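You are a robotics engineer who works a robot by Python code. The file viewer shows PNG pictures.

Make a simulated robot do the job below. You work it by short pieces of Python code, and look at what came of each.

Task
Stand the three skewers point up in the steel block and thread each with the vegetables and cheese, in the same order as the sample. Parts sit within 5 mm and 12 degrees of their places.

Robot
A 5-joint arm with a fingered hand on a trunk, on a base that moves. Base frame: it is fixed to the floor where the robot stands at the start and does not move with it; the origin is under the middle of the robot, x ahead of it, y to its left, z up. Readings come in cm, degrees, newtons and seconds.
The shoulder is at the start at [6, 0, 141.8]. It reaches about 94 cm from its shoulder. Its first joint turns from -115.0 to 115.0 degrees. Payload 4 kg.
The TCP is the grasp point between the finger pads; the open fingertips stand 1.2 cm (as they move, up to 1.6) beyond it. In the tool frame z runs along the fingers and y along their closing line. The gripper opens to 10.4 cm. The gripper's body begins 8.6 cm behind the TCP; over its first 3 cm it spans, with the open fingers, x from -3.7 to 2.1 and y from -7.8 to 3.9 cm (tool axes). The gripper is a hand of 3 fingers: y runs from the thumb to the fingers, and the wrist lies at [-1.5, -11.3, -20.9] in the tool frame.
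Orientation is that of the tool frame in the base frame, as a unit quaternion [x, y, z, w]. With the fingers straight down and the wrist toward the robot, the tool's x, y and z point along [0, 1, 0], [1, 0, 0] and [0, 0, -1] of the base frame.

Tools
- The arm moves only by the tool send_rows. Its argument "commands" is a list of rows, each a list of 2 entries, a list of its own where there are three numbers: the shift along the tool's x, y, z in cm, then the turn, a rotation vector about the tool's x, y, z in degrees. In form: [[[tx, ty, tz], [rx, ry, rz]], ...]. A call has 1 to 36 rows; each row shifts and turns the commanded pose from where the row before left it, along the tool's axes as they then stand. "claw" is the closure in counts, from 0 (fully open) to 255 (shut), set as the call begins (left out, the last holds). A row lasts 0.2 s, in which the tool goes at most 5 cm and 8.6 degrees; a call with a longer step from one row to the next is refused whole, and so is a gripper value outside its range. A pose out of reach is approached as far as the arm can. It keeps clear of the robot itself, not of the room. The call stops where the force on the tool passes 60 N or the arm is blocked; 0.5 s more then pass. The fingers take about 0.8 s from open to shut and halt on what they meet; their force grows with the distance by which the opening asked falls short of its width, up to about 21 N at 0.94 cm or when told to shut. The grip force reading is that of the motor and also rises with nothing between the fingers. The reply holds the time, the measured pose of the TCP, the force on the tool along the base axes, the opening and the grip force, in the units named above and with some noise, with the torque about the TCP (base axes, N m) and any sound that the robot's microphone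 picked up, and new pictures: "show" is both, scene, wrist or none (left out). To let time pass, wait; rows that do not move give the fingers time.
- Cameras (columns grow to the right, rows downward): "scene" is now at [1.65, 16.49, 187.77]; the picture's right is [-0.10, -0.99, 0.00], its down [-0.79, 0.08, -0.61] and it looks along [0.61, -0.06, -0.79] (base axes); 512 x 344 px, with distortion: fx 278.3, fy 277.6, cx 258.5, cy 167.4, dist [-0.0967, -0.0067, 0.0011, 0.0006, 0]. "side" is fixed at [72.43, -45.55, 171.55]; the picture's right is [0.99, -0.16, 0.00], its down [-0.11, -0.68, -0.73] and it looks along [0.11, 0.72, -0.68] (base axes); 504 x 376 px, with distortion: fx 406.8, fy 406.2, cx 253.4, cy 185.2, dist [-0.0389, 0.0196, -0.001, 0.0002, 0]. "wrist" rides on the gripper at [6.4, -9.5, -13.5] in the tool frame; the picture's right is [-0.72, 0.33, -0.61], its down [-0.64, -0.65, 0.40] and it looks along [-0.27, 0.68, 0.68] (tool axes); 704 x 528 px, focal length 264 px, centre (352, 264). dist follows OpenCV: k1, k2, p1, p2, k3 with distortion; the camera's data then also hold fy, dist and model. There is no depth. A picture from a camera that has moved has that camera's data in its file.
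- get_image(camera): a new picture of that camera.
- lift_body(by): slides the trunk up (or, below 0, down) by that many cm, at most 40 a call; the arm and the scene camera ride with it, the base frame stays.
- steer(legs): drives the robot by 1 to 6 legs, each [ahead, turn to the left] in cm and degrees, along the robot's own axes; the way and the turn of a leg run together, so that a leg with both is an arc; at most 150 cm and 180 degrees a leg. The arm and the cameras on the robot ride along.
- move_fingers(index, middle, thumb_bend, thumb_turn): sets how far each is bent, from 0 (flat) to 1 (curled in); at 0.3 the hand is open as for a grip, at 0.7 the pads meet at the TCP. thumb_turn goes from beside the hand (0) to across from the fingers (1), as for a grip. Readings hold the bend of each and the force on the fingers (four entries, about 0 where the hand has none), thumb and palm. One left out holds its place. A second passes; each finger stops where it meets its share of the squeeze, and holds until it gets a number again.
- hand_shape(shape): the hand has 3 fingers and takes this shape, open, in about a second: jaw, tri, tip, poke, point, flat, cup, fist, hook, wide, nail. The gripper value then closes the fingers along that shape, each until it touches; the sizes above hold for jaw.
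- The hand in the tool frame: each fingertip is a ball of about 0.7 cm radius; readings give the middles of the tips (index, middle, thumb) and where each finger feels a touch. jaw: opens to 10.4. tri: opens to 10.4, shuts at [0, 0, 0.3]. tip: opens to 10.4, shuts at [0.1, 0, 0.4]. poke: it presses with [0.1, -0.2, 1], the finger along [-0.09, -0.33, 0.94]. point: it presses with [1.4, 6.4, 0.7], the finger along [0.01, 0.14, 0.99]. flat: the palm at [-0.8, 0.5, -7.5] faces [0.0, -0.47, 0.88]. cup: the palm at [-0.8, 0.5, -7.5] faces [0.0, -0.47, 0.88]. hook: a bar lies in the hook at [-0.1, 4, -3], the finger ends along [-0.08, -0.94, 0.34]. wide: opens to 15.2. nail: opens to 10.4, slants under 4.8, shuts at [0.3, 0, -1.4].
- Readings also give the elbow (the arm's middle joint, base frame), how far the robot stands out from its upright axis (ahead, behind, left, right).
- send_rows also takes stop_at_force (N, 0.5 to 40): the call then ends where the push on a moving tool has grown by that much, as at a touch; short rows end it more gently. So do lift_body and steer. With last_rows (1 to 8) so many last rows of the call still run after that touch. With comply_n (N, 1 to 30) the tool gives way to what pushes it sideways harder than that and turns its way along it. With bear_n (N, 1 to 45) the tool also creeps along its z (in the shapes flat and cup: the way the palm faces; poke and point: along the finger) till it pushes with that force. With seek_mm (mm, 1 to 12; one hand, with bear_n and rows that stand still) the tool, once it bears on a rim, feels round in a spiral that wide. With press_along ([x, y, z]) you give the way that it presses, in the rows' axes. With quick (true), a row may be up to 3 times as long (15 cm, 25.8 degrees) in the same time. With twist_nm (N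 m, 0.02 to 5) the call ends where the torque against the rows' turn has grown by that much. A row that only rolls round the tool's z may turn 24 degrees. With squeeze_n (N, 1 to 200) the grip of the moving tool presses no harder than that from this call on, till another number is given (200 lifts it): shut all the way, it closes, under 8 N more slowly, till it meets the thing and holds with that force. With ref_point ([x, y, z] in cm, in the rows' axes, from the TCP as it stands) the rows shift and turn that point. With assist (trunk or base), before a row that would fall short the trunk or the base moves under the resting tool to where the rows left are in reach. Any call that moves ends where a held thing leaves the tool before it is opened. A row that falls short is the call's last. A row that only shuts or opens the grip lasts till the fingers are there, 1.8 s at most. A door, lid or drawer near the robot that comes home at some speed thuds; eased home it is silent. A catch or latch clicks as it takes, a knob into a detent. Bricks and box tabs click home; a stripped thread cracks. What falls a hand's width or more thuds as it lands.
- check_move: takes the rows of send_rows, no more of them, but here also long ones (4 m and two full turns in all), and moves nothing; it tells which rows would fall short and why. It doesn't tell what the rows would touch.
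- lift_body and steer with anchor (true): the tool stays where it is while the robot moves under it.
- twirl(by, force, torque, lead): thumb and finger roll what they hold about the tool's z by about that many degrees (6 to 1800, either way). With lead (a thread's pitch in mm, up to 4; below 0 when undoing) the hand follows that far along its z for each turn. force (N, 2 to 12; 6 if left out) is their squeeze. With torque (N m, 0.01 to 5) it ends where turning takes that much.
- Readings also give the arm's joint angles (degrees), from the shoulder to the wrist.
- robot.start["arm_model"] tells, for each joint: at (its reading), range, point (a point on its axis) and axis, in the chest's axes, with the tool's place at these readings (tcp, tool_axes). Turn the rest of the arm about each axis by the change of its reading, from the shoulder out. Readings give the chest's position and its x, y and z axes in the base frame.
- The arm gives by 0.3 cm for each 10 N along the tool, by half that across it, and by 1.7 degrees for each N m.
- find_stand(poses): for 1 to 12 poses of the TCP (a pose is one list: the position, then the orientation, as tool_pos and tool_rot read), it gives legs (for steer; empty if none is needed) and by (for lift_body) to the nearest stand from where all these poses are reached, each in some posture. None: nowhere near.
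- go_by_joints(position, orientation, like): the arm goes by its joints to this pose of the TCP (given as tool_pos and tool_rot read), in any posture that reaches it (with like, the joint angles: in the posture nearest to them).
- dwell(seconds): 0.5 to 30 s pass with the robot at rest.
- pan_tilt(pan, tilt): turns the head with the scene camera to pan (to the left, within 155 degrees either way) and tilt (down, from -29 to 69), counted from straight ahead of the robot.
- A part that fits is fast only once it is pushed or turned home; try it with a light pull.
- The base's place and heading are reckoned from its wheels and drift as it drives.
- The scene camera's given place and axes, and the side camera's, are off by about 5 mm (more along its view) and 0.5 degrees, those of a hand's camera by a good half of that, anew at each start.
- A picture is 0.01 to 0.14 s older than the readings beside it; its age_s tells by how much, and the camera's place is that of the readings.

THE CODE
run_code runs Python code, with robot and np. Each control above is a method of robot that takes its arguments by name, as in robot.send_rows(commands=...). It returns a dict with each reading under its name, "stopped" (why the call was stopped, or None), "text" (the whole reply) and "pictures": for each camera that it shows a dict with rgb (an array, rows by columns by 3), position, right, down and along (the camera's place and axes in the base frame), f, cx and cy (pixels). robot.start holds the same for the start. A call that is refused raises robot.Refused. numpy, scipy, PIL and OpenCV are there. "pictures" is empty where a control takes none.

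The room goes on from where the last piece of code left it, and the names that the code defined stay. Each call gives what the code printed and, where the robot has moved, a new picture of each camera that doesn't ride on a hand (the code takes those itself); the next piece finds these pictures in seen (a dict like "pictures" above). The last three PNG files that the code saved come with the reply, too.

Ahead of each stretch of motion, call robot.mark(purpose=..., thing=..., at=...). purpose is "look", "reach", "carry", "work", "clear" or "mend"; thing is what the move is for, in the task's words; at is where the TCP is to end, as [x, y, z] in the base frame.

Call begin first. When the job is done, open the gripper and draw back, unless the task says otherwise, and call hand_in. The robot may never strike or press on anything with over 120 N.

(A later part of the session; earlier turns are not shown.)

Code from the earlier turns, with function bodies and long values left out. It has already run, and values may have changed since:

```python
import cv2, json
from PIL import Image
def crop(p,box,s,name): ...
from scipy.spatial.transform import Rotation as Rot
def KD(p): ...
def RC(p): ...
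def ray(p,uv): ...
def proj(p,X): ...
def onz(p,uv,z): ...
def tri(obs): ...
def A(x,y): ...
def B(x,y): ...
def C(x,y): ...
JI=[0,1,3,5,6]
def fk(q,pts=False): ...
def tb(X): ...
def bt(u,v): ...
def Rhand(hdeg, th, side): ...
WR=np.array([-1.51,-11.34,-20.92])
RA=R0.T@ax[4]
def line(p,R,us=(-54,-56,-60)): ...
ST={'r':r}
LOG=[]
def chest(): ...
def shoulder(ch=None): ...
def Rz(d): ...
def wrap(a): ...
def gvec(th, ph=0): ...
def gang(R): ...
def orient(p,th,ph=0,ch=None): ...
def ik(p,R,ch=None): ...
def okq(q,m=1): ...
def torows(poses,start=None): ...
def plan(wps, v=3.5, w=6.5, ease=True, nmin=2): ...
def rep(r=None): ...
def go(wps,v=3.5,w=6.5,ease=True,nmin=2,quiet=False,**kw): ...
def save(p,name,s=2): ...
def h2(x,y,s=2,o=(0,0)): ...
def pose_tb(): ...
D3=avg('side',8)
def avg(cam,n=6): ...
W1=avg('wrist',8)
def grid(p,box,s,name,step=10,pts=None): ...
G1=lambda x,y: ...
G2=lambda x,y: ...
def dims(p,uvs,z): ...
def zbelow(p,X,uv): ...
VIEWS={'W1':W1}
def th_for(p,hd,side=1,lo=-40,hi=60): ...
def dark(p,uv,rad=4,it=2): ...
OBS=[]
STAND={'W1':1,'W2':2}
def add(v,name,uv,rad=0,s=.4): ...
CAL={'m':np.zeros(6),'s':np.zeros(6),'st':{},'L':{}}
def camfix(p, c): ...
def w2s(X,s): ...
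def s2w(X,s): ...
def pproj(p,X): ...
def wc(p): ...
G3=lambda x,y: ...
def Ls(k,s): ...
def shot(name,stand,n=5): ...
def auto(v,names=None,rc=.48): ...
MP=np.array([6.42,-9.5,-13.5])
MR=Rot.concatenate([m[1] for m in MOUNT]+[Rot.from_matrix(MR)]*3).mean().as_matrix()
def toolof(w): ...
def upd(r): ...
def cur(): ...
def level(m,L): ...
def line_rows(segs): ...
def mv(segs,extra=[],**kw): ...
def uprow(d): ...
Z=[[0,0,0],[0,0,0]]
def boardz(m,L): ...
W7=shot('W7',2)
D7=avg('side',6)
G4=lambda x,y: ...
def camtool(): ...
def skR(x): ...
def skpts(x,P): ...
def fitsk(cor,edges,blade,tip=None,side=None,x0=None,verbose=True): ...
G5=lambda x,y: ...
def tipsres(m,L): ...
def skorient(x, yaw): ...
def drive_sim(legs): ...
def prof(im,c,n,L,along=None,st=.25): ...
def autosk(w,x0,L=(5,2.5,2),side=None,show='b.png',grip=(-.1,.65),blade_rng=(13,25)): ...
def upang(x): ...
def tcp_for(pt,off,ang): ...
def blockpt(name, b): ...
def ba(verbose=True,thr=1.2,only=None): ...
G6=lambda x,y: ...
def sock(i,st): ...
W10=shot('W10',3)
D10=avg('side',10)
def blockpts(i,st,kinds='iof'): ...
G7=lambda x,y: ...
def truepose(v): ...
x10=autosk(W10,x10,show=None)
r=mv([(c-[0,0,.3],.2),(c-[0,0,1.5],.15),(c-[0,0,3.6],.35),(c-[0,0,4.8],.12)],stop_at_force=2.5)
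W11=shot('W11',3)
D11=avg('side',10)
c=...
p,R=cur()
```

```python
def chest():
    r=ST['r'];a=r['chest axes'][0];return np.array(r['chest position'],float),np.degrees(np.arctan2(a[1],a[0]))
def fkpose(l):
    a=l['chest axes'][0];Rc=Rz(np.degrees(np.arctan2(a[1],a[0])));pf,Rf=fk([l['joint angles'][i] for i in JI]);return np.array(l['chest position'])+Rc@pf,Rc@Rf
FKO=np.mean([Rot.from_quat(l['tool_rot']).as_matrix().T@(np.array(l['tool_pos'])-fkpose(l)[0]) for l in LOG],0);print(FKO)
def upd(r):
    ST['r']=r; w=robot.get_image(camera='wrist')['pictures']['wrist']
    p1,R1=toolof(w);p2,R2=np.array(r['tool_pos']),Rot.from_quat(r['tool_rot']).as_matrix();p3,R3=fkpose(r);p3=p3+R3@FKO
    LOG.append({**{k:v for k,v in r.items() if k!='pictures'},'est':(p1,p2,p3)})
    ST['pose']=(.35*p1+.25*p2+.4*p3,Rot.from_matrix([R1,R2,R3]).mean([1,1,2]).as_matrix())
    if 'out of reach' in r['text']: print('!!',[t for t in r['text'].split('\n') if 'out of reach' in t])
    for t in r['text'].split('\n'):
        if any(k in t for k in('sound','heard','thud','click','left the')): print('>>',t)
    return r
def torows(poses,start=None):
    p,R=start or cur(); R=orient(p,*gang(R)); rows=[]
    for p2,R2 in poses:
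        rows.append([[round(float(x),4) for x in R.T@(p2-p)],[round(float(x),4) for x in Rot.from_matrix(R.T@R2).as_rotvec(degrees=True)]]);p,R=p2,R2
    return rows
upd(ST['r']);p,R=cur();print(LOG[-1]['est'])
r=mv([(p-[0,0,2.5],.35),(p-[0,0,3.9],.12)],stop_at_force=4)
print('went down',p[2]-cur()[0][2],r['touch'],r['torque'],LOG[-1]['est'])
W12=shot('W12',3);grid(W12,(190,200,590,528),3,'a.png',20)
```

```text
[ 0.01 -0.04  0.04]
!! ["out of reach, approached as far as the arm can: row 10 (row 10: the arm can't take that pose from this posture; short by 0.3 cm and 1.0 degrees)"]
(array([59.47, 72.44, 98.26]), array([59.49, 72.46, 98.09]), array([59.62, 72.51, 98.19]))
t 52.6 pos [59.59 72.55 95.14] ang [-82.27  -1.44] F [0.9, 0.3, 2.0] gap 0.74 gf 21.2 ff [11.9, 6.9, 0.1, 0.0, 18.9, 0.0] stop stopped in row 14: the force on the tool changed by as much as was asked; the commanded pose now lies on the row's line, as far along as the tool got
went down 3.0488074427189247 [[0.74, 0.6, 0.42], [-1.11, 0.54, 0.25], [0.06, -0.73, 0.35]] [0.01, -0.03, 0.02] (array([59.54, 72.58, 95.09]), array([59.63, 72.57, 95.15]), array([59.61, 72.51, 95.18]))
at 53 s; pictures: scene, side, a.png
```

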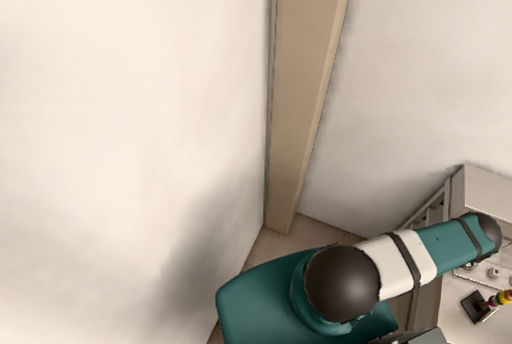

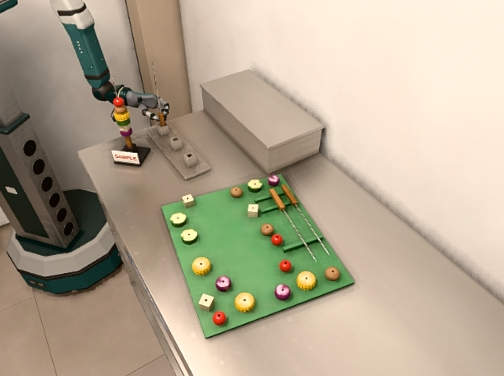

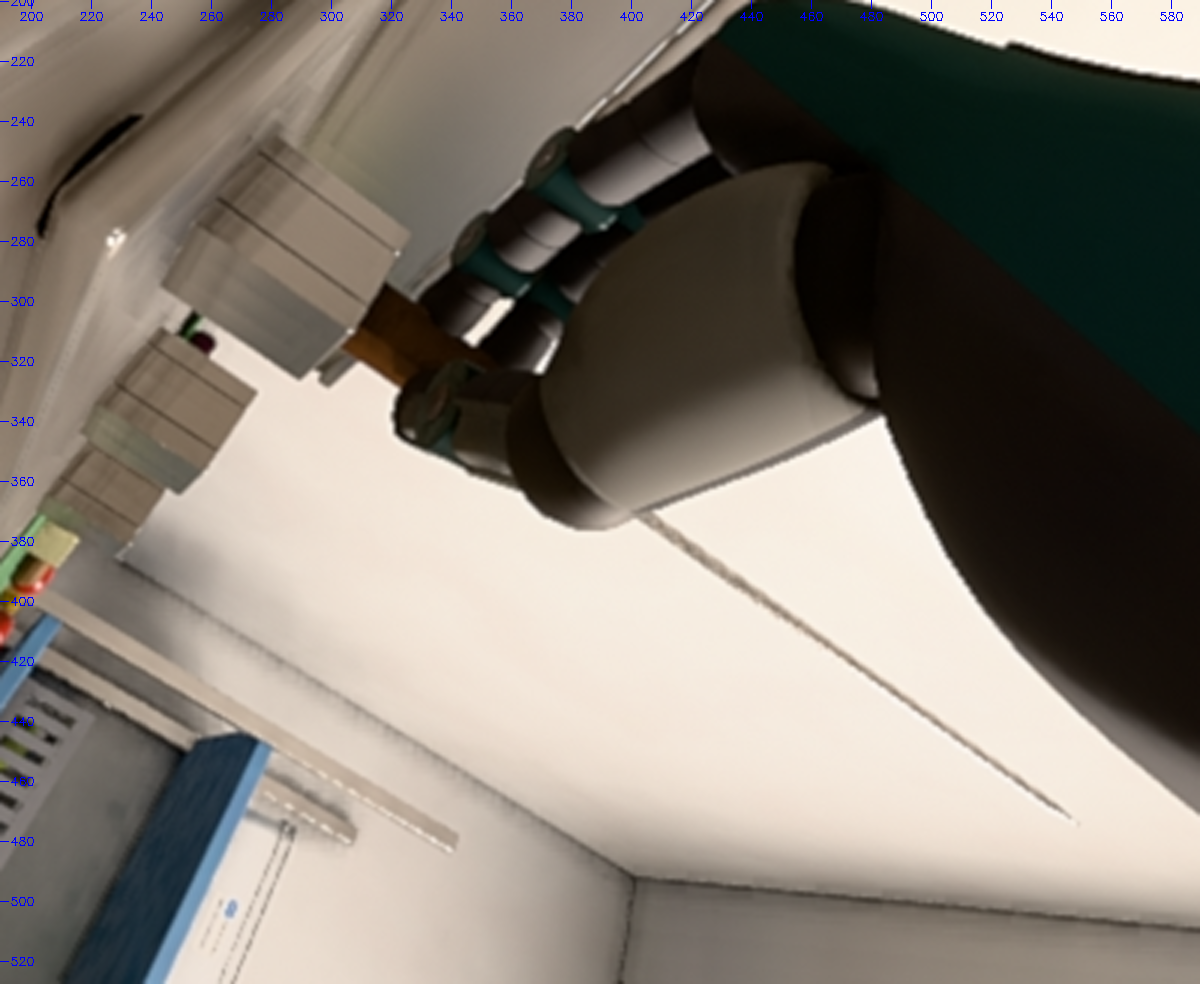

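```python
p,R=cur()
robot.mark(purpose='work',thing='skewer',at=list(p))
r=mv([(p-[0,0,.7],.08)],stop_at_force=10);print('down',p[2]-cur()[0][2])
w=shot('tmp',3);im1=grid(w,(280,260,380,350),5,None,20);p1=cur()[0]
r=mv([(p+[0,0,.3],.1)],extra=[Z,Z]);print('up',cur()[0][2]-p1[2]);print([t for t in r['text'].split('\n') if 'mean' in t])
w=shot('tmp',3);im2=grid(w,(280,260,380,350),5,None,20);Image.fromarray(np.hstack([im1,im2])).save('a.png');del STAND['tmp']
```

```text
t 54.9 pos [59.6  72.49 95.  ] ang [-82.97  -1.04] F [-0.2, 1.2, 1.8] gap 0.74 gf 21.0 ff [12.3, 6.7, 0.1, 0.0, 19.4, 0.0] stop stopped in row 9: the force on the tool changed by as much as was asked; the commanded pose now lies on the row's line, as far along as the tool got
down 0.13933574377598745
t 56.6 pos [59.53 72.42 95.24] ang [-82.51  -1.16] F [-0.3, 0.1, -0.1] gap 0.76 gf 21.4 ff [13.3, 6.9, 0.0, 0.0, 20.4, 0.0] stop None
up 0.24302436665895755
['mean force: [-0.35, 0.24, -0.23]']
at 57 s; pictures: scene, side, a.png
```

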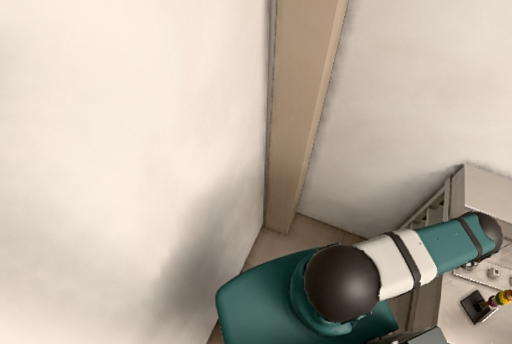

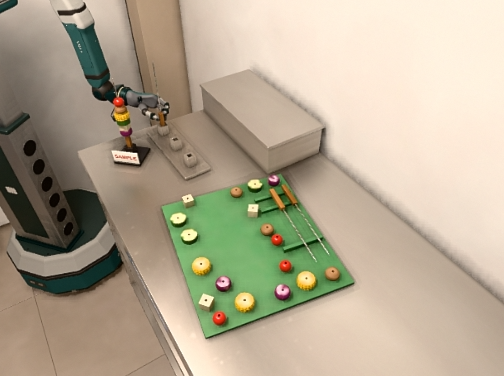

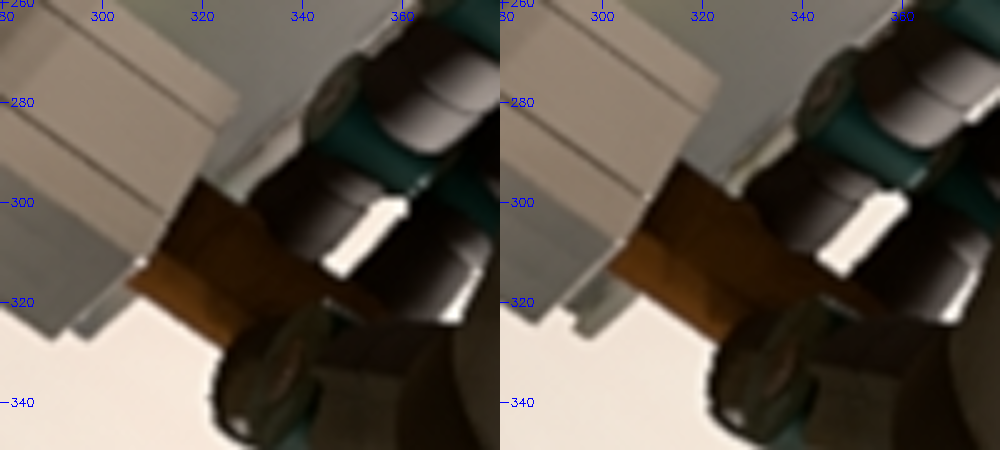

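```python
p,R=cur()
r=mv([(p+[0,0,.55],.1)],extra=[Z,Z],stop_at_force=3);print('up',cur()[0][2]-p[2]);print([t for t in r['text'].split('\n') if 'mean' in t],r['fingertips'])
w=avg('wrist',3);im3=grid(w,(280,260,380,350),5,None,20);Image.fromarray(np.hstack([im2,im3])).save('a.png')
```

```text
t 58.5 pos [59.61 72.49 95.91] ang [-82.5   -1.17] F [0.6, 0.3, 0.6] gap 0.77 gf 21.3 ff [12.7, 7.2, 0.0, 0.0, 20.1, 0.0] stop None
up 0.6651597520096573
['mean force: [-0.37, -0.13, -0.23]'] [[0.8, 0.97, 0.44], [-1.05, 1.0, 0.36], [0.14, -1.27, 0.21]]
at 58 s; pictures: scene, side, a.png
```

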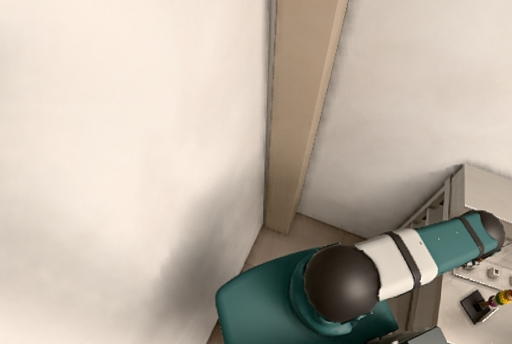

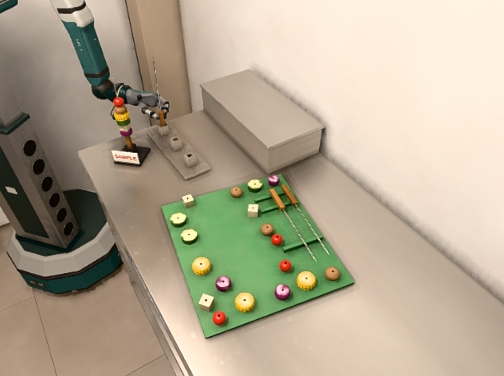

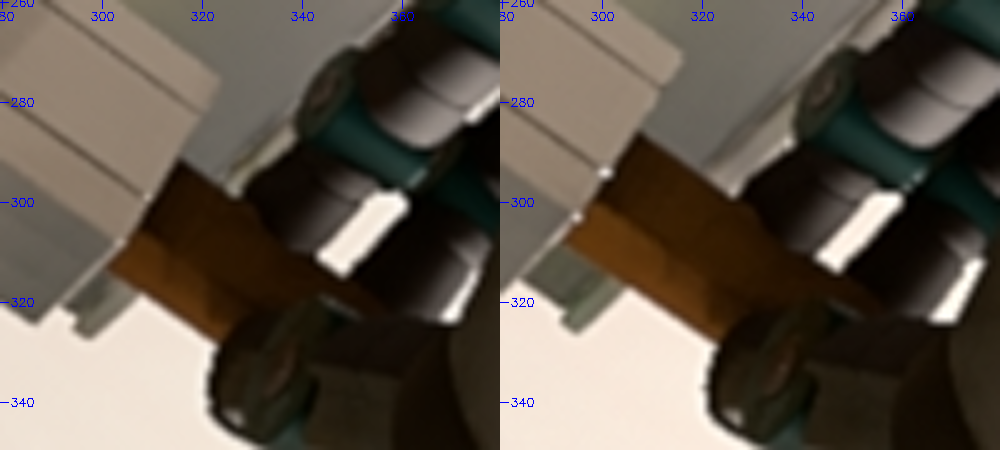

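```python
p,R=cur()
r=mv([(p-[0,0,.6],.2),(p-[0,0,1.6],.1)],stop_at_force=8)
p,R=cur();th,ph=gang(R);hv=R[:,2].copy();hv[2]=0;hv/=np.linalg.norm(hv)
robot.mark(purpose='clear',thing='skewer',at=list(p-hv*9+[0,0,6]))
r=upd(robot.send_rows(commands=[Z,Z],claw=175));rep()
r=go([np.r_[p-hv*3+[0,0,.8],th,ph],np.r_[p-hv*9+[0,0,6],th,ph]],v=2.5)
W13=shot('W13',3);save(W13,'a.png');D13=avg('side',8);grid(D13,(100,50,220,180),7,'b.png')
```

```text
t 61.0 pos [59.57 72.46 95.05] ang [-82.59  -1.11] F [-0.8, 1.2, 2.2] gap 0.69 gf 21.1 ff [12.6, 6.2, 0.1, 0.0, 19.2, 0.0] stop stopped in row 10: the force on the tool changed by as much as was asked; the commanded pose now lies on the row's line, as far along as the tool got
t 62.3 pos [59.55 72.47 94.97] ang [-82.45  -1.19] F [0.3, 0.4, 0.5] gap 3.3 gf 0.0 ff [0.0, 0.1, 0.0, 0.0, 0.0, 0.0] stop None
t 64.2 pos [ 55.57  80.64 101.08] ang [-82.67  -1.04] F [0.3, 0.2, -0.5] gap 3.3 gf 0.1 ff [0.0, 0.0, 0.0, 0.0, 0.1, 0.0] stop None
at 64 s; pictures: scene, side, a.png, b.png
```

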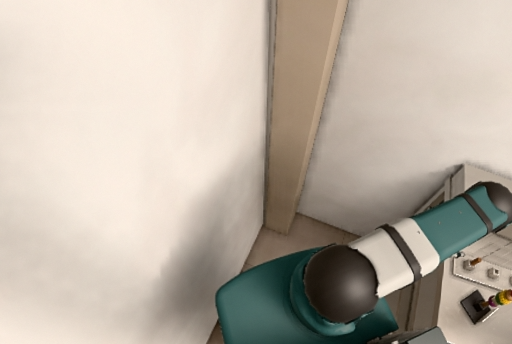

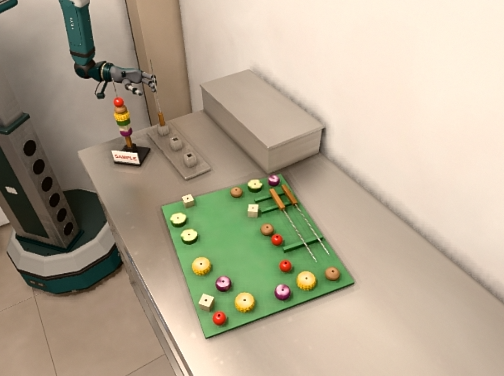

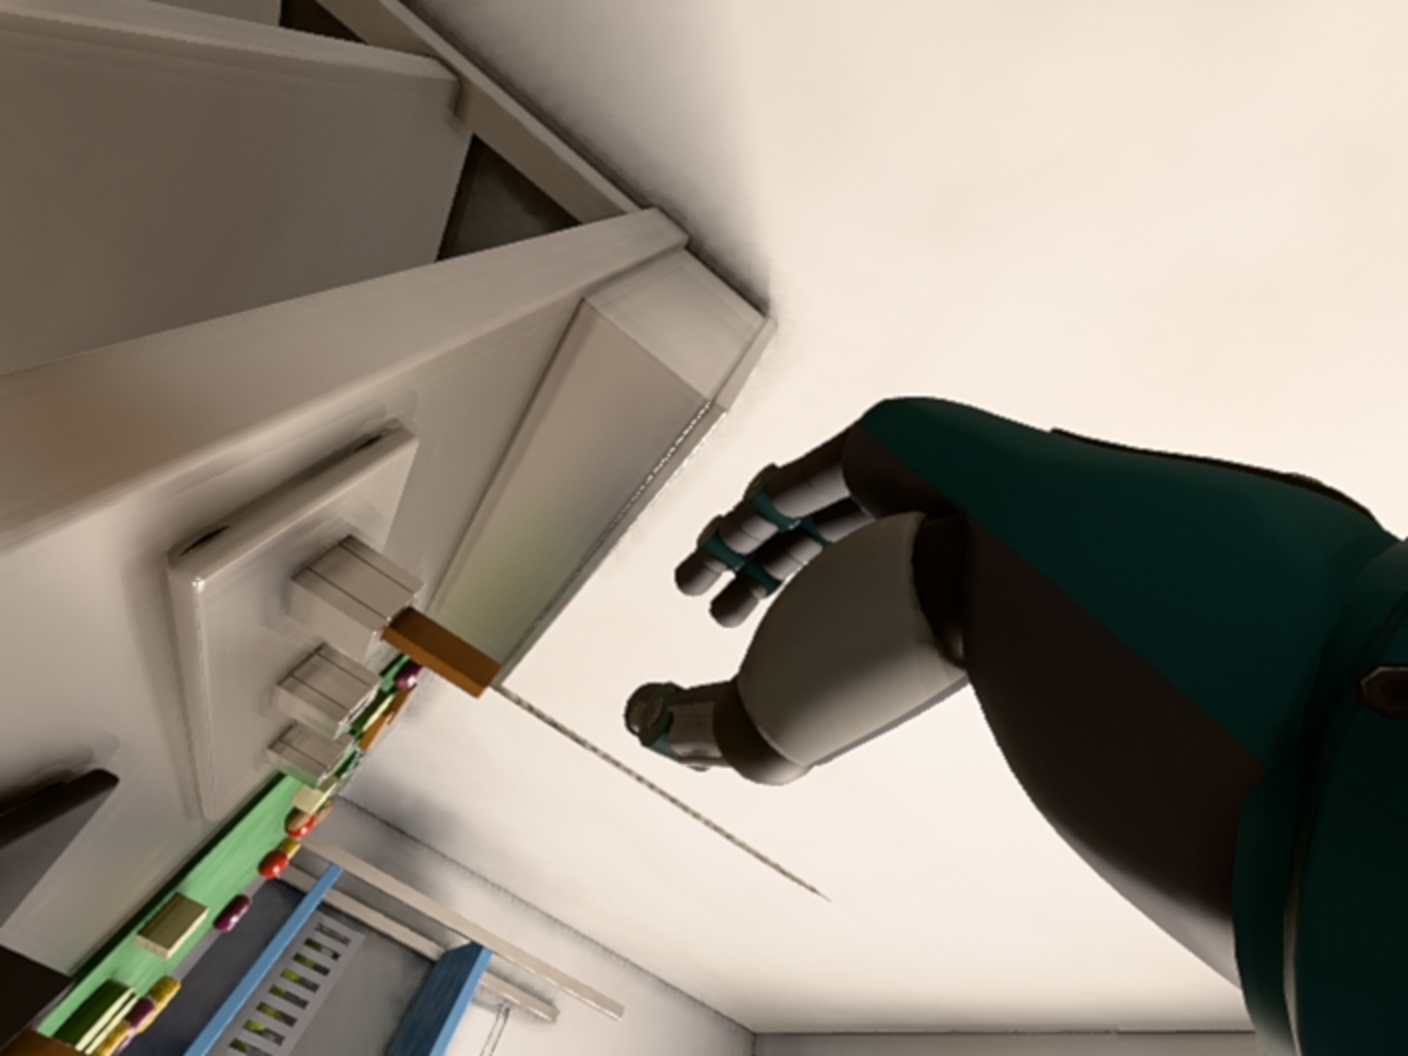

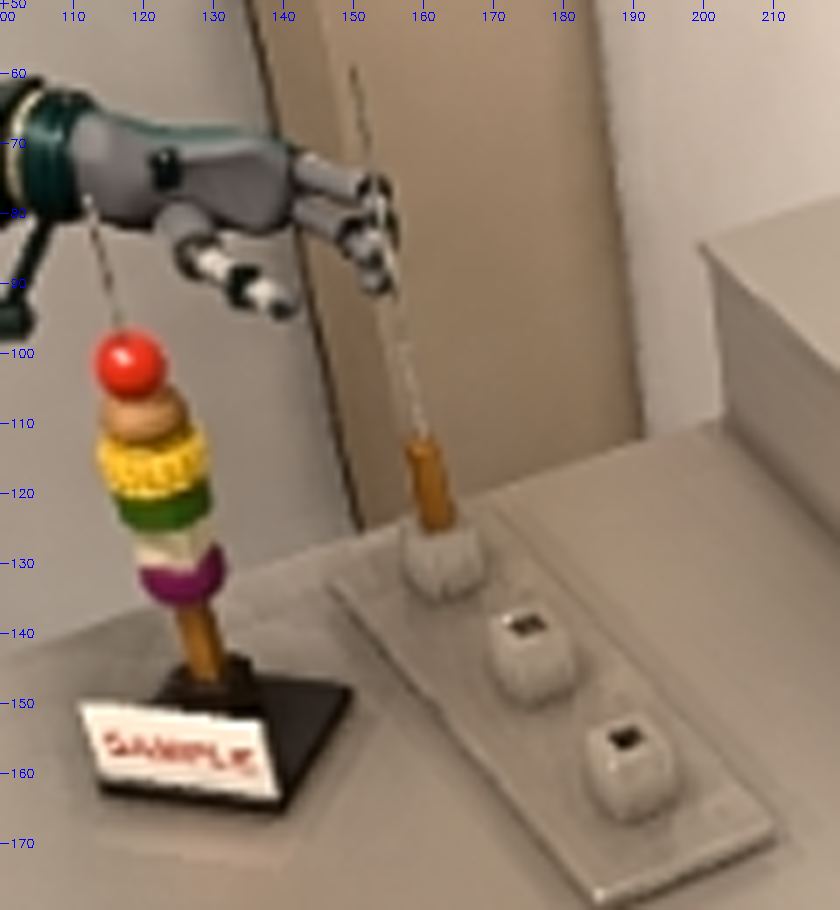

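```python
ALG=MR[2]
def caps(gap=3.5):
    a=RA;Wp=WR;e=gap/2+.7
    C=[(Wp,Wp,4.5),(Wp,Wp+5.5*a,3.9),(Wp+5.5*a,Wp+8.5*a,3.2)]
    for x in(-2.1,.5): C.append(([x,-4.3,-12.2],[x,2.8,-7.9],1.7))
    for x,xt in((.9,.6),(-1.5,-1.1)):
        pip=[x,4.3+e*.3,-3.6];C+=[([x,3.2,-7.3],pip,.95),(pip,[xt,e+.6,-1],.85),([xt,e+.6,-1],[xt,e,.4],.7)]
    mc=[.4,-3.2-e*.3,-4.8];C+=[([.5,-3.3,-9.6],mc,1.45),(mc,[0,-e-.6,-1.2],.95),([0,-e-.6,-1.2],[0,-e,.3],.7)]
    cam=MP-ALG*.9;C+=[(cam,cam,1.9),(cam,Wp+7.5*a+[2,0,0],.8),(cam-1.8*a,Wp+5*a+[3,0,0],.6)]
    return [(np.array(p,float),np.array(q,float),r) for p,q,r in C]
def capspheres(gap=3.5,step=.7):
    S=[];ids=[]
    for i,(a,b,r) in enumerate(caps(gap)):
        n=max(1,int(np.linalg.norm(b-a)/step)+1)
        for f in np.linspace(0,1,n): S.append(np.r_[a+(b-a)*f,r]);ids.append(i)
    return np.array(S),np.array(ids)
def overlay(Dv,pose,st,box,s,gap):
    p,R=pose;S,_=capspheres(gap);c=camfix(Dv,CAL['s']);X=s2w(p+S[:,:3]@R.T,CAL['st'][st]);uv=proj(c,X);rad=S[:,3]*406.5/((X-c['position'])@c['along'])
    im=grid(Dv,box,s,None,50);m=np.zeros(im.shape[:2],np.uint8)
    for u,r_ in zip(uv,rad): cv2.circle(m,(int((u[0]-box[0]+.5)*s),int((u[1]-box[1]+.5)*s)),int(r_*s),255,-1)
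    cv2.drawContours(im,cv2.findContours(m,cv2.RETR_LIST,cv2.CHAIN_APPROX_NONE)[0],-1,(255,255,0),1);return im
Image.fromarray(np.vstack([np.hstack([overlay(D13,cur(),3,(65,40,175,130),6,3.3),overlay(D7,W7['tool'],2,(0,100,110,190),6,.8)]),np.hstack([overlay(D3,W1['tool'],1,(30,165,195,300),4,2.9),overlay(D10,W10['tool'],3,(75,55,185,145),6,.8)])])).save('a.png')
```

```text
at 64 s; pictures: a.png
```

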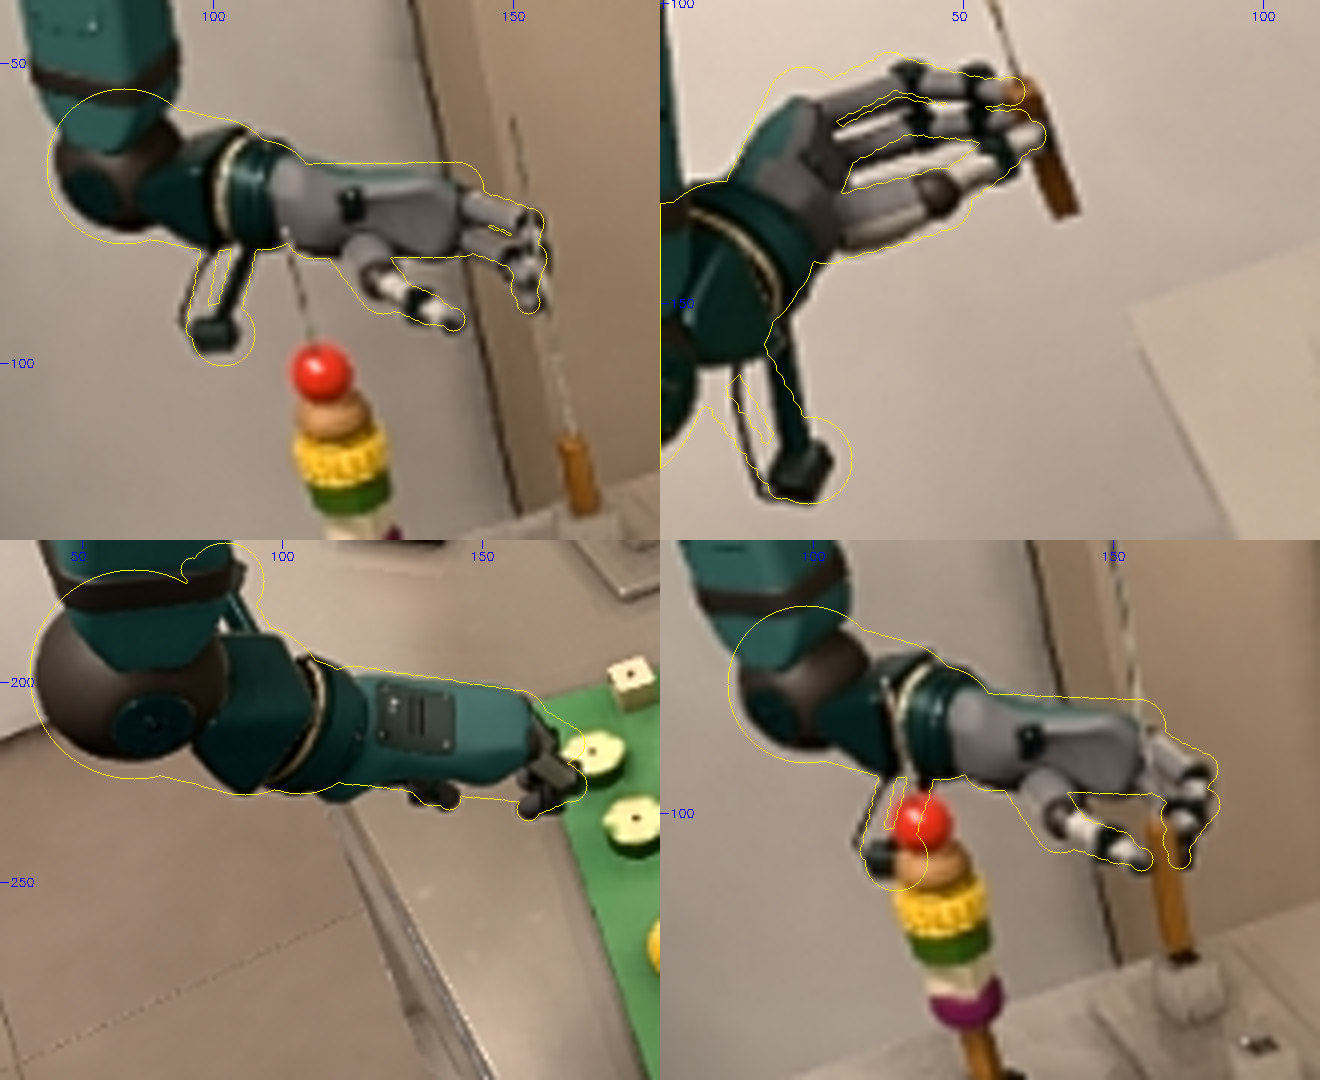

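```python
_c=caps
def caps(gap=3.5):
    C=_c(gap);C[2]=(WR+5.5*RA,WR+8.5*RA,3.5);cam=MP-ALG*1.3;C[-3]=(cam,cam,1.9);return C
add('W7','stip',G5(356,815),0,.7);add('W7','stom',G5(105,692),0,.7);add('D','stom',B(270,294),0,.4);ba(False)
SAMP=CAL['L']['stom'];print(SAMP,CAL['L']['stip'],tb(SAMP))
SO={i:blockpt('B%dc'%i,CAL['B']) for i in(1,2,3)};print({i:tb(SO[i]) for i in SO})
def segd(X,a,b):
    a,b=np.array(a,float),np.array(b,float);t=np.clip((X-a)@(b-a)/((b-a)@(b-a)),0,1);return np.linalg.norm(X-a-t[:,None]*(b-a),axis=1)
def handX(p,R,gap=3.5,sh=None):
    S,ids=capspheres(gap);X=p+S[:,:3]@R.T;rad=S[:,3]
    w=p+R@WR;a=R@RA;a[2]=0;a/=np.linalg.norm(a);e=-a*np.cos(np.radians(35))+np.array([0,0,np.sin(np.radians(35))])
    if sh is not None:
        q,_=ik(p,R,sh)
        if q is not None: J=fk(q,True)[2];e=Rz(sh[1])@(J[2]-J[3]);e/=np.linalg.norm(e)
    F=w+np.outer(np.arange(2,22,2),e);return np.r_[X,F],np.r_[rad,np.full(len(F),4.5)],np.r_[ids,np.full(len(F),99)]
def cyl(X,rad,xy,r,z0,z1):
    dh=np.linalg.norm(X[:,:2]-xy[:2],axis=1)-r;dv=np.maximum(z0-X[:,2],X[:,2]-z1)
    return (np.where((dh>0)&(dv>0),np.hypot(dh,dv),np.maximum(dh,dv))-rad)
def Ral(al,th,ph=0):
    g=gvec(th,ph);a=RA-g*(RA@g);a/=np.linalg.norm(a);return Rz(al+23.5)@np.array([a,np.cross(g,a),g])
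def clr(i,al,th,z,ph=0,stand=(1,2,3),full=()):
    p=np.r_[SO[i][:2],z];X,rad,ids=handX(p,Ral(al,th,ph),4.5);o={}
    o['own']=cyl(X,rad,SO[i],.15,z,116)[~np.isin(ids,(7,10,13))].min()
    o['samp']=min(cyl(X,rad,SAMP,2.2,88,109.5).min(),cyl(X,rad,SAMP,.2,88,116).min())
    for j in stand:
        if j!=i: o[j]=min(cyl(X,rad,SO[j],.15,88,116).min(),cyl(X,rad,SO[j],2.2,96,110.5).min() if j in full else 9)
    return o
for th in(15,20,25,30):
    for al in(35,42,50,58):
        print(th,al,[' '.join('%s %.1f'%kv for kv in clr(3,al,th,z).items() if kv[0]!=1) for z in(98.4,102.8,106.9)])
```

```text
[ 49.83  61.84 108.7 ] [ 49.77  61.85 116.26] [-13.9    5.32]
{1: array([ 0.04, -9.28]), 2: array([-0.18,  0.8 ]), 3: array([-0.4 , 10.88])}
15 35 ['own 0.1 samp 1.8 2 2.2', 'own 0.1 samp 3.9 2 2.2', 'own 0.1 samp 6.0 2 3.1']
15 42 ['own 0.1 samp 2.9 2 1.3', 'own 0.1 samp 3.5 2 1.3', 'own 0.1 samp 6.2 2 2.8']
15 50 ['own 0.1 samp 2.0 2 0.2', 'own 0.1 samp 2.7 2 0.2', 'own 0.1 samp 5.7 2 2.1']
15 58 ['own 0.1 samp 1.8 2 -1.2', 'own 0.1 samp 2.5 2 -0.8', 'own 0.1 samp 5.6 2 1.5']
20 35 ['own 0.9 samp 1.8 2 2.2', 'own 0.9 samp 3.5 2 2.2', 'own 0.9 samp 5.5 2 2.5']
20 42 ['own 0.9 samp 2.8 2 1.2', 'own 0.9 samp 3.5 2 1.2', 'own 0.9 samp 6.3 2 2.1']
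20 50 ['own 0.9 samp 2.1 2 -0.1', 'own 0.9 samp 2.9 2 -0.1', 'own 0.9 samp 5.9 2 1.5']
20 58 ['own 0.9 samp 2.1 2 -1.2', 'own 0.9 samp 2.9 2 -1.2', 'own 0.9 samp 5.9 2 0.8']
25 35 ['own 1.6 samp 1.9 2 1.9', 'own 1.6 samp 3.1 2 1.9', 'own 1.6 samp 4.9 2 1.9']
25 42 ['own 1.6 samp 2.6 2 1.3', 'own 1.6 samp 3.4 2 1.3', 'own 1.6 samp 6.1 2 1.5']
25 50 ['own 1.6 samp 2.1 2 -0.1', 'own 1.6 samp 3.0 2 -0.1', 'own 1.6 samp 6.0 2 0.9']
25 58 ['own 1.6 samp 2.3 2 -1.4', 'own 1.6 samp 3.1 2 -1.4', 'own 1.6 samp 6.1 2 0.2']
30 35 ['own 2.3 samp 1.6 2 1.5', 'own 2.3 samp 2.9 2 1.5', 'own 2.3 samp 4.3 2 1.5']
30 42 ['own 2.3 samp 2.3 2 1.0', 'own 2.3 samp 3.0 2 1.0', 'own 2.3 samp 5.6 2 1.0']
30 50 ['own 2.3 samp 2.0 2 0.2', 'own 2.3 samp 2.8 2 0.2', 'own 2.3 samp 5.9 2 0.4']
30 58 ['own 2.3 samp 2.5 2 -1.2', 'own 2.3 samp 3.2 2 -1.2', 'own 2.3 samp 6.1 2 -0.4']
at 64 s; pictures: none, as the robot has not moved
```

```python
for k,u in {'2a':(655,280),'2b':(680,242),'2c':(1110,402),'2d':(1092,442),'3a':(703,178),'3b':(730,140),'3c':(1130,298)}.items(): add('W1','k'+k,G1(*u),0,.7)
for k,u in {'2a':(706,355),'2b':(718,329),'3a':(716,314),'3b':(725,291),'3c':(841,376)}.items(): add('W4','k'+k,h2(*u),0,1)
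ba(False)
add('D','t2',A(883,562),0,1);add('W1','t2',h2(829,418),0,1);add('D','t3',A(947,527),0,1);add('W1','t3',h2(824,392),0,1.5);ba(False)
for k in('k2a','k2b','k3a','k3b','k3c','t2','t3'):print(k,CAL['L'][k],tb(CAL['L'][k]))
robot.mark(purpose='reach',thing='skewer',at=[92,31,96])
r=go([np.r_[bt(0,35),108,-55,0],np.r_[bt(5,56),114,17,0]],v=4,w=7.8,claw=192)
print(tb(cur()[0]),pose_tb())
legs=[[-8,0],[-39.3,49.6],[-79.5,0],[0,-45]]
T=drive_sim(legs);print(T[[19,39,59,79]],np.hypot(T[:,0]+28.9,T[:,1]-19.5).min(),CAL['st'])
```

```text
k2a [89.81 36.41 91.08] [ 12.62 -33.94]
k2b [91.39 36.78 91.41] [ 14.22 -34.23]
k3a [93.64 37.56 90.93] [ 16.6  -34.41]
k3b [95.58 38.05 91.09] [ 18.57 -34.73]
k3c [96.75 30.22 91.42] [ 16.52 -42.38]
t2 [96.91 10.11 90.92] [  8.65 -60.89]
t3 [100.48  11.44  91.18] [ 12.46 -61.09]
t 68.1 pos [ 47.06 115.86 114.13] ang [17.01 -0.07] F [0.3, -1.0, -0.7] gap 2.31 gf 0.0 ff [0.0, 0.0, 0.1, 0.0, 0.0, 0.1] stop None
[ 5.1  55.97] (array([-43.3 ,  58.53]), np.float64(40.280871732188785))
[[-49.41  53.36  40.28]
 [-65.45  18.82  89.88]
 [-65.62 -60.68  89.88]
 [-65.62 -60.68  44.88]] 36.518958421279955 {1: array([-0.03,  0.18,  0.03]), 2: array([ 0.1 ,  0.05, -0.2 ]), 3: array([-0.4 , -0.31, -0.31])}
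at 68 s; pictures: scene, side
```

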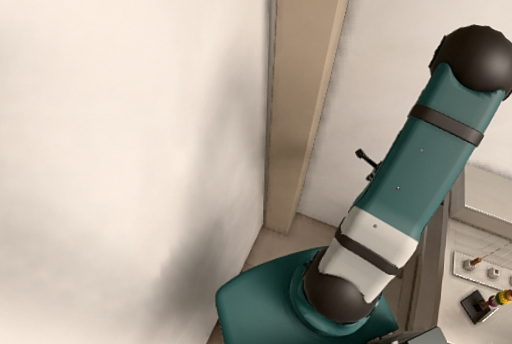

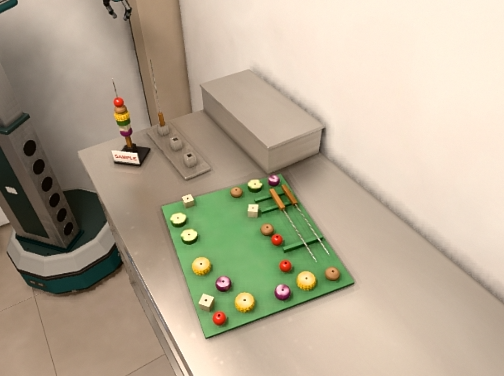

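```python
legs=[[-6.5,0],[-39.3,49.7],[-80.3,0],[0,-45]]
r=upd(robot.steer(legs=legs));rep();print(pose_tb(),tb(shoulder()),tb(cur()[0]))
r=upd(robot.lift_body(by=-10));rep()
W14=shot('W14',4);save(W14,'a.png')
```

```text
t 77.3 pos [ 73.65   2.32 114.1 ] ang [16.95 -0.05] F [-0.3, -0.6, -0.1] gap 2.31 gf 0.0 ff [0.0, 0.0, 0.0, 0.0, 0.1, 0.1] stop None
(array([-64.24, -60.98]), np.float64(45.98821415185502)) [-60.08 -56.67] [-15.78 -58.76]
t 79.1 pos [ 73.74   2.33 104.14] ang [16.92 -0.03] F [0.5, -0.2, -0.1] gap 2.31 gf 0.2 ff [0.1, 0.0, 0.0, 0.0, 0.1, 0.1] stop None
at 79 s; pictures: scene, side, a.png
```

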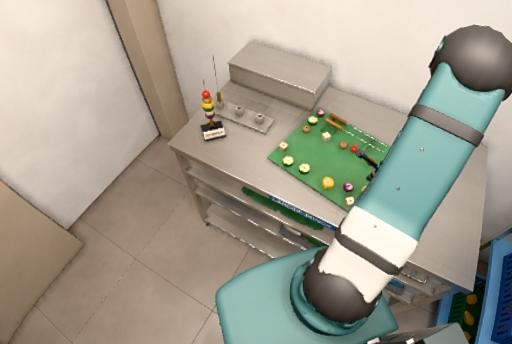

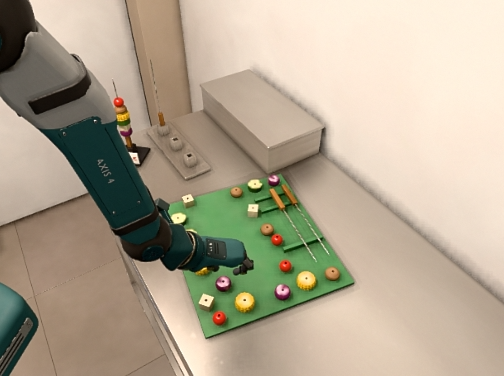

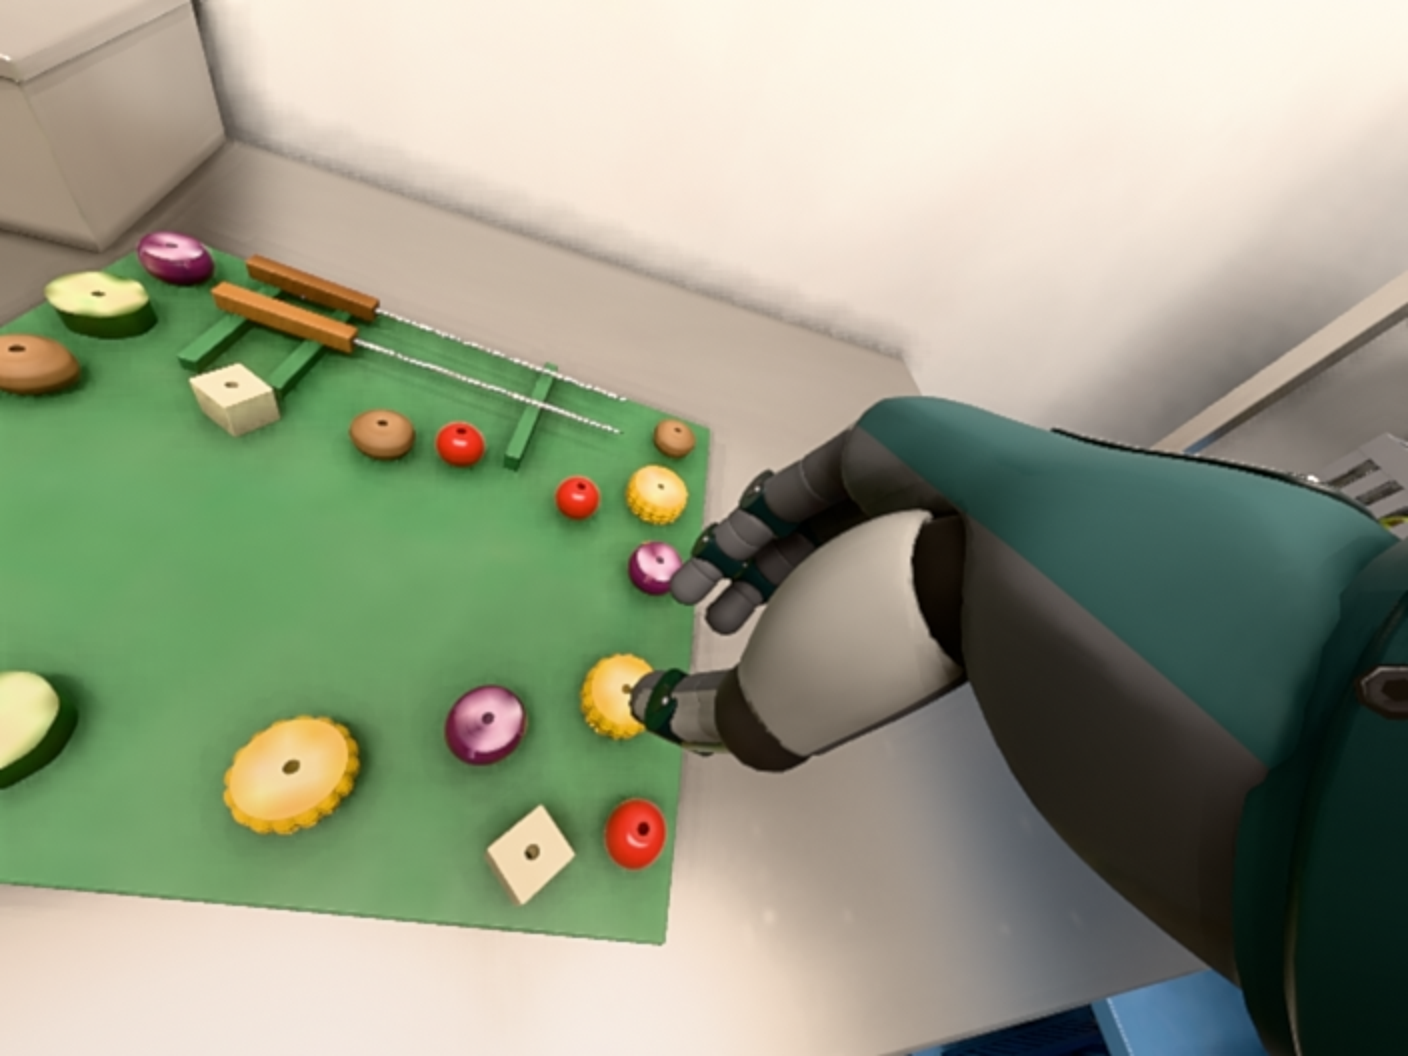

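```python
for k,(uv,rad) in dict(zu3=((99,294),5),mu1=((17,349),5.5),ch2=((232,384),5),mu2=((382,423),4.5),to2=((462,431),4),to3=((581,486),3.5),mu3=((678,431),3),co3=((661,487),3),co1=((291,767),7),co2=((627,689),4),ch3=((532,852),6.5),to1=((643,829),5.5)).items(): add('W14',k,h2(*uv),rad)
for k,uv in dict(on1=(488,719),on2=(660,560),on3=(172,246),t2=(624,433),t3=(628,400)).items(): add('W14',k,h2(*uv),0,.7)
add('W4','on3',h2(653,263),0,.7);add('W3','on3',h2(617,328),0,.7)
ba(only=['W14'])
a=(Ls('k2a',4)+Ls('k2b',4))/2;d=a-Ls('t2',4);d[2]=0;d/=np.linalg.norm(d);hd=np.degrees(np.arctan2(d[1],d[0]));g=a-d*6.2;th=th_for(g,hd);print(g,hd,th)
r=go([np.r_[g[:2]-[2.5,1.5],97,th]],v=4,w=7)
W15=shot('W15',4);grid(W15,(220,220,420,380),6,'a.png')
```

```text
W14 {} rms 0.20 [ 0.   -0.   -0.    0.03  0.    0.02]
mount [ 0.07 -0.09  0.63  0.25 -0.23 -0.15] [0.07 0.07 0.12 0.17 0.15 0.15] side [-0.01  0.   -0.12 -0.03  0.03 -0.04] 
block [64.07 63.15 92.6  24.68 10.12  0.7   1.39  3.45] [0.71 0.6  0.09 0.53 0.1  0.01 0.01 0.04] stands {1: array([0.09, 0.14, 0.07]), 2: array([ 0.25,  0.02, -0.14]), 3: array([-0.18, -0.38, -0.24]), 4: array([-0.58, -0.45, -0.23])}
[91.23 30.03 91.25] 103.30535882671695 16.631186976203146
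t 81.4 pos [88.7  28.65 97.  ] ang [16.76 -0.03] F [-0.1, -0.2, 0.4] gap 2.3 gf 0.0 ff [0.0, 0.0, 0.0, 0.0, 0.0, 0.1] stop None
at 81 s; pictures: scene, side, a.png
```

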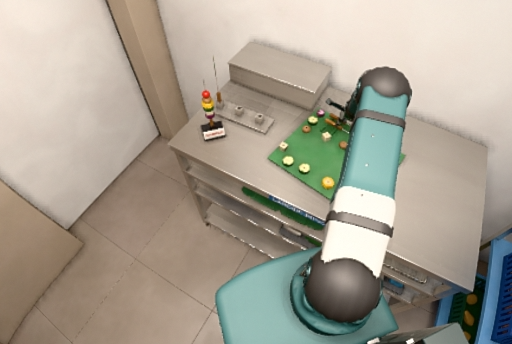

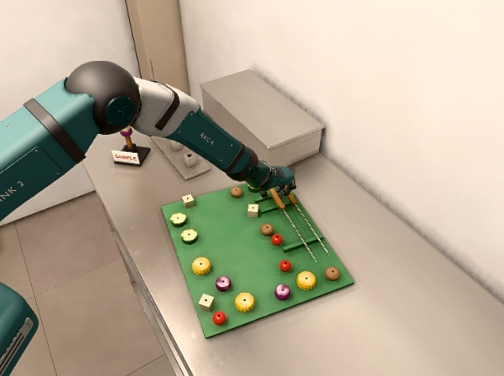

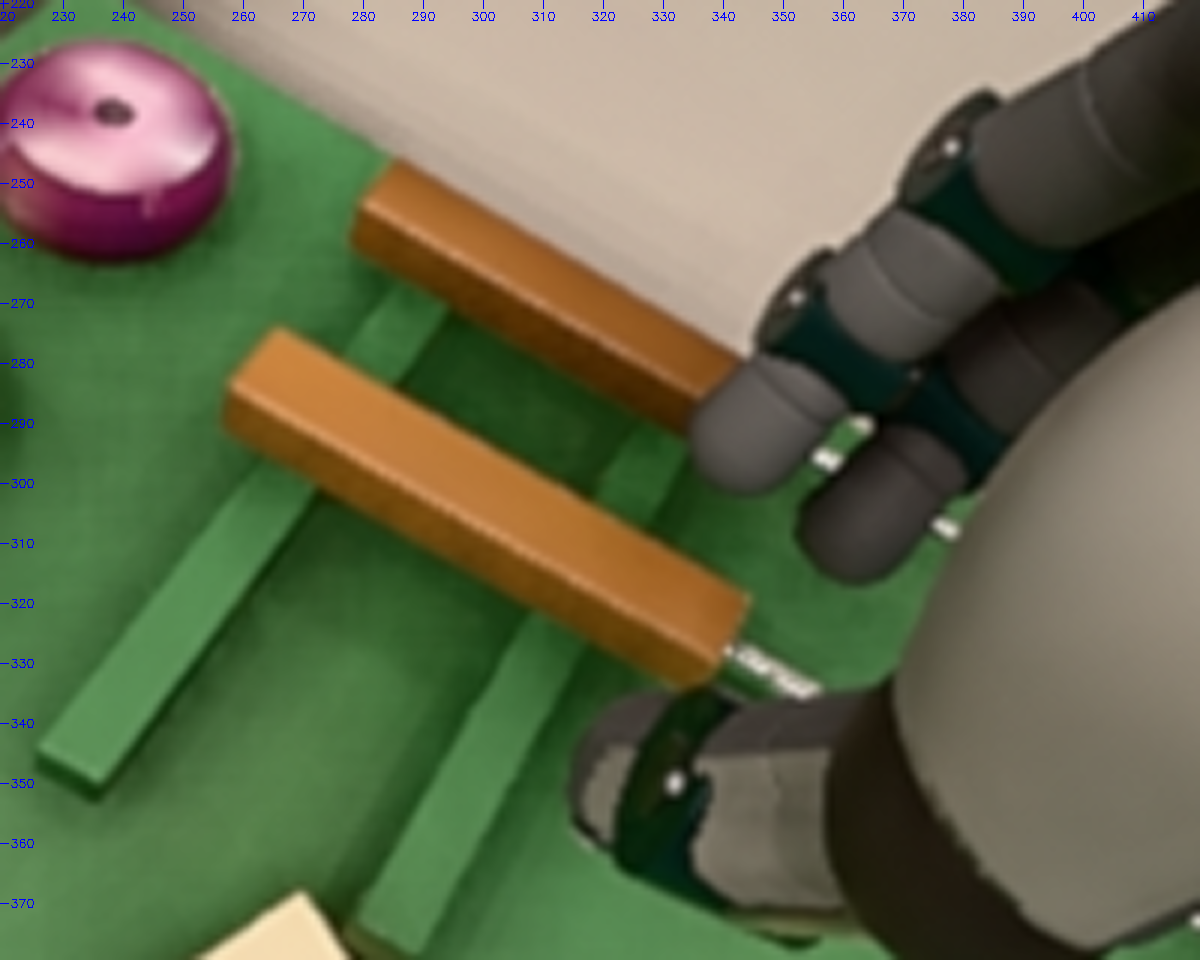

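```python
G8=lambda x,y:h2(x,y,6,(220,220))
OBS[:]=[o for o in OBS if not(o[0] in('W4','W1') and o[1][:2] in('k2','k3'))]
for k,u in {'2a':(228,384),'2b':(277,324),'2c':(752,598),'2d':(715,658),'2e':(222,427),'3a':(357,207),'3b':(397,156),'3e':(350,243)}.items(): add('W15','k'+k,G8(*u),0,.6)
add('W15','on3',G8(115,112),0,.4);auto('W15',['zu3','mu1'])
for k,u in {'2a':(655,280),'2b':(680,242),'2c':(1110,402),'2d':(1092,442),'3a':(703,178),'3b':(730,140)}.items(): add('W1','k'+k,G1(*u),0,.9)
for k,u in {'2a':(212,292),'2b':(223,282),'2c':(357,327),'2d':(352,337),'3a':(247,263),'3b':(256,254)}.items(): add('W14','k'+k,h2(*u),0,.9)
ba(only=['W15','W14','W1'])
for k in('k2a','k2b','k2c','k2d','k3a','k3b'):print(k,Ls(k,4))
def wcv(v): return camfix(VIEWS[v],CAL['m']+CAL['v'].get(v,np.zeros(6)))
zt=np.mean([Ls(k,4)[2] for k in('k2a','k2b','k2c','k2d')]);X=dims(wcv('W15'),[G8(228,384),G8(277,324),G8(752,598),G8(715,658)],zt);print(zt,zbelow(wcv('W15'),X[0],G8(222,427)))
a=(X[0]+X[1])/2;b=(X[2]+X[3])/2;d=a-Ls('t2',4);d[2]=0;d/=np.linalg.norm(d)
for u in((532,614),(585,642),(358,915),(418,950)):print('rail',(onz(wcv('W15'),G8(*u),zt-1.2)-b)@d)
```

```text
W1 {} rms 0.32 [ 0.01 -0.02 -0.03  0.04 -0.02  0.04]
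W14 {} rms 0.30 [-0.01 -0.01  0.01  0.04  0.    0.02]
W15 {} rms 0.11 [ 0.    0.01 -0.02 -0.02  0.   -0.  ]
mount [ 0.07 -0.08  0.64  0.27 -0.21 -0.12] [0.06 0.07 0.12 0.15 0.13 0.12] side [-0.01 -0.01 -0.21 -0.    0.05 -0.05] 
block [64.09 63.31 92.59 24.68 10.12  0.7   1.39  3.45] [0.7  0.58 0.09 0.53 0.1  0.01 0.01 0.03] stands {1: array([0.14, 0.06, 0.05]), 2: array([ 0.24, -0.1 , -0.15]), 3: array([-0.16, -0.54, -0.22]), 4: array([-0.56, -0.5 , -0.25])}
k2a [89.68 36.18 91.11]
k2b [90.81 36.41 91.27]
k2c [92.45 28.57 91.46]
k2d [91.54 28.42 91.08]
k3a [93.45 37.29 91.04]
k3b [94.56 37.51 91.26]
 [[89.63, 36.13], [90.84, 36.42], [92.6, 28.56], [91.43, 28.43]] [1.25, 8.05, 1.18, 7.91]
91.23000734765124 90.03585578602116
rail 2.630364745492428
rail 1.7452746872575644
rail 2.6389747710981437
rail 1.7584747474520062
at 81 s; pictures: none, as the robot has not moved
```

```python
def zero_off(v):
    # difference between the pose in the picture's fit and my running estimate
    return truepose(v)[0]-cur()[0]
def pick_sk(a,d,zt):
    hd=np.degrees(np.arctan2(d[1],d[0]));g=a-d*6.25;th=th_for(g,hd);print(g,th)
    robot.mark(purpose='reach',thing='skewer',at=[g[0],g[1],zt-.15])
    go([np.r_[g[:2],zt+2.2,th],np.r_[g[:2],zt+.35,th]],v=2.2)
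    p=cur()[0];r=mv([(np.r_[p[:2],zt-.45],.08)],stop_at_force=1.5);print(r.get('touch'))
    r=upd(robot.send_rows(commands=[uprow(.08),Z,Z,Z],claw=255));rep();print(r['fingertips'],r.get('touch'));return r
print(zero_off('W15'))
r=pick_sk(a,d,zt)
W16=avg('wrist',4);x16=autosk(W16,[5.7,0,2.5,0,-17,0],L=(7,3,2,2),grip=(-.1,.5),show='a.png')
```

```text
[0.05 0.07 0.03]
[91.58 30.17 91.23] 17.28359301223941
t 82.9 pos [91.61 30.04 91.77] ang [17.17  0.3 ] F [-1.0, 0.2, 6.0] gap 2.3 gf 0.0 ff [0.0, 5.3, 0.0, 0.0, 0.0, 0.0] stop None
t 84.2 pos [91.67 29.96 91.72] ang [17.18  0.68] F [-0.3, 0.3, 1.5] gap 2.39 gf 0.1 ff [0.0, 3.0, 0.0, 0.0, 0.0, 0.1] stop stopped in row 4: the force on the tool changed by as much as was asked; the commanded pose now lies on the row's line, as far along as the tool got
[None, [-1.33, 3.66, 0.13], None]
t 85.7 pos [91.68 30.11 91.96] ang [17.22  0.12] F [0.2, 1.3, 4.8] gap 0.65 gf 20.9 ff [9.0, 6.1, 0.0, 0.0, 19.6, 0.0] stop None
[[0.72, 0.45, 0.21], [-1.05, 0.95, 0.31], [0.05, -0.65, 0.11]] [[0.66, 0.29, 0.68], [-1.08, 0.65, 0.4], [-0.25, -0.61, 0.82]]
skewer [  5.71  -0.66   2.78 -27.15 -16.99  -8.92] grip [-0.1  -0.17  0.83] upright at [-71.52   4.51] med res 0.73
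at 86 s; pictures: scene, side, a.png
```

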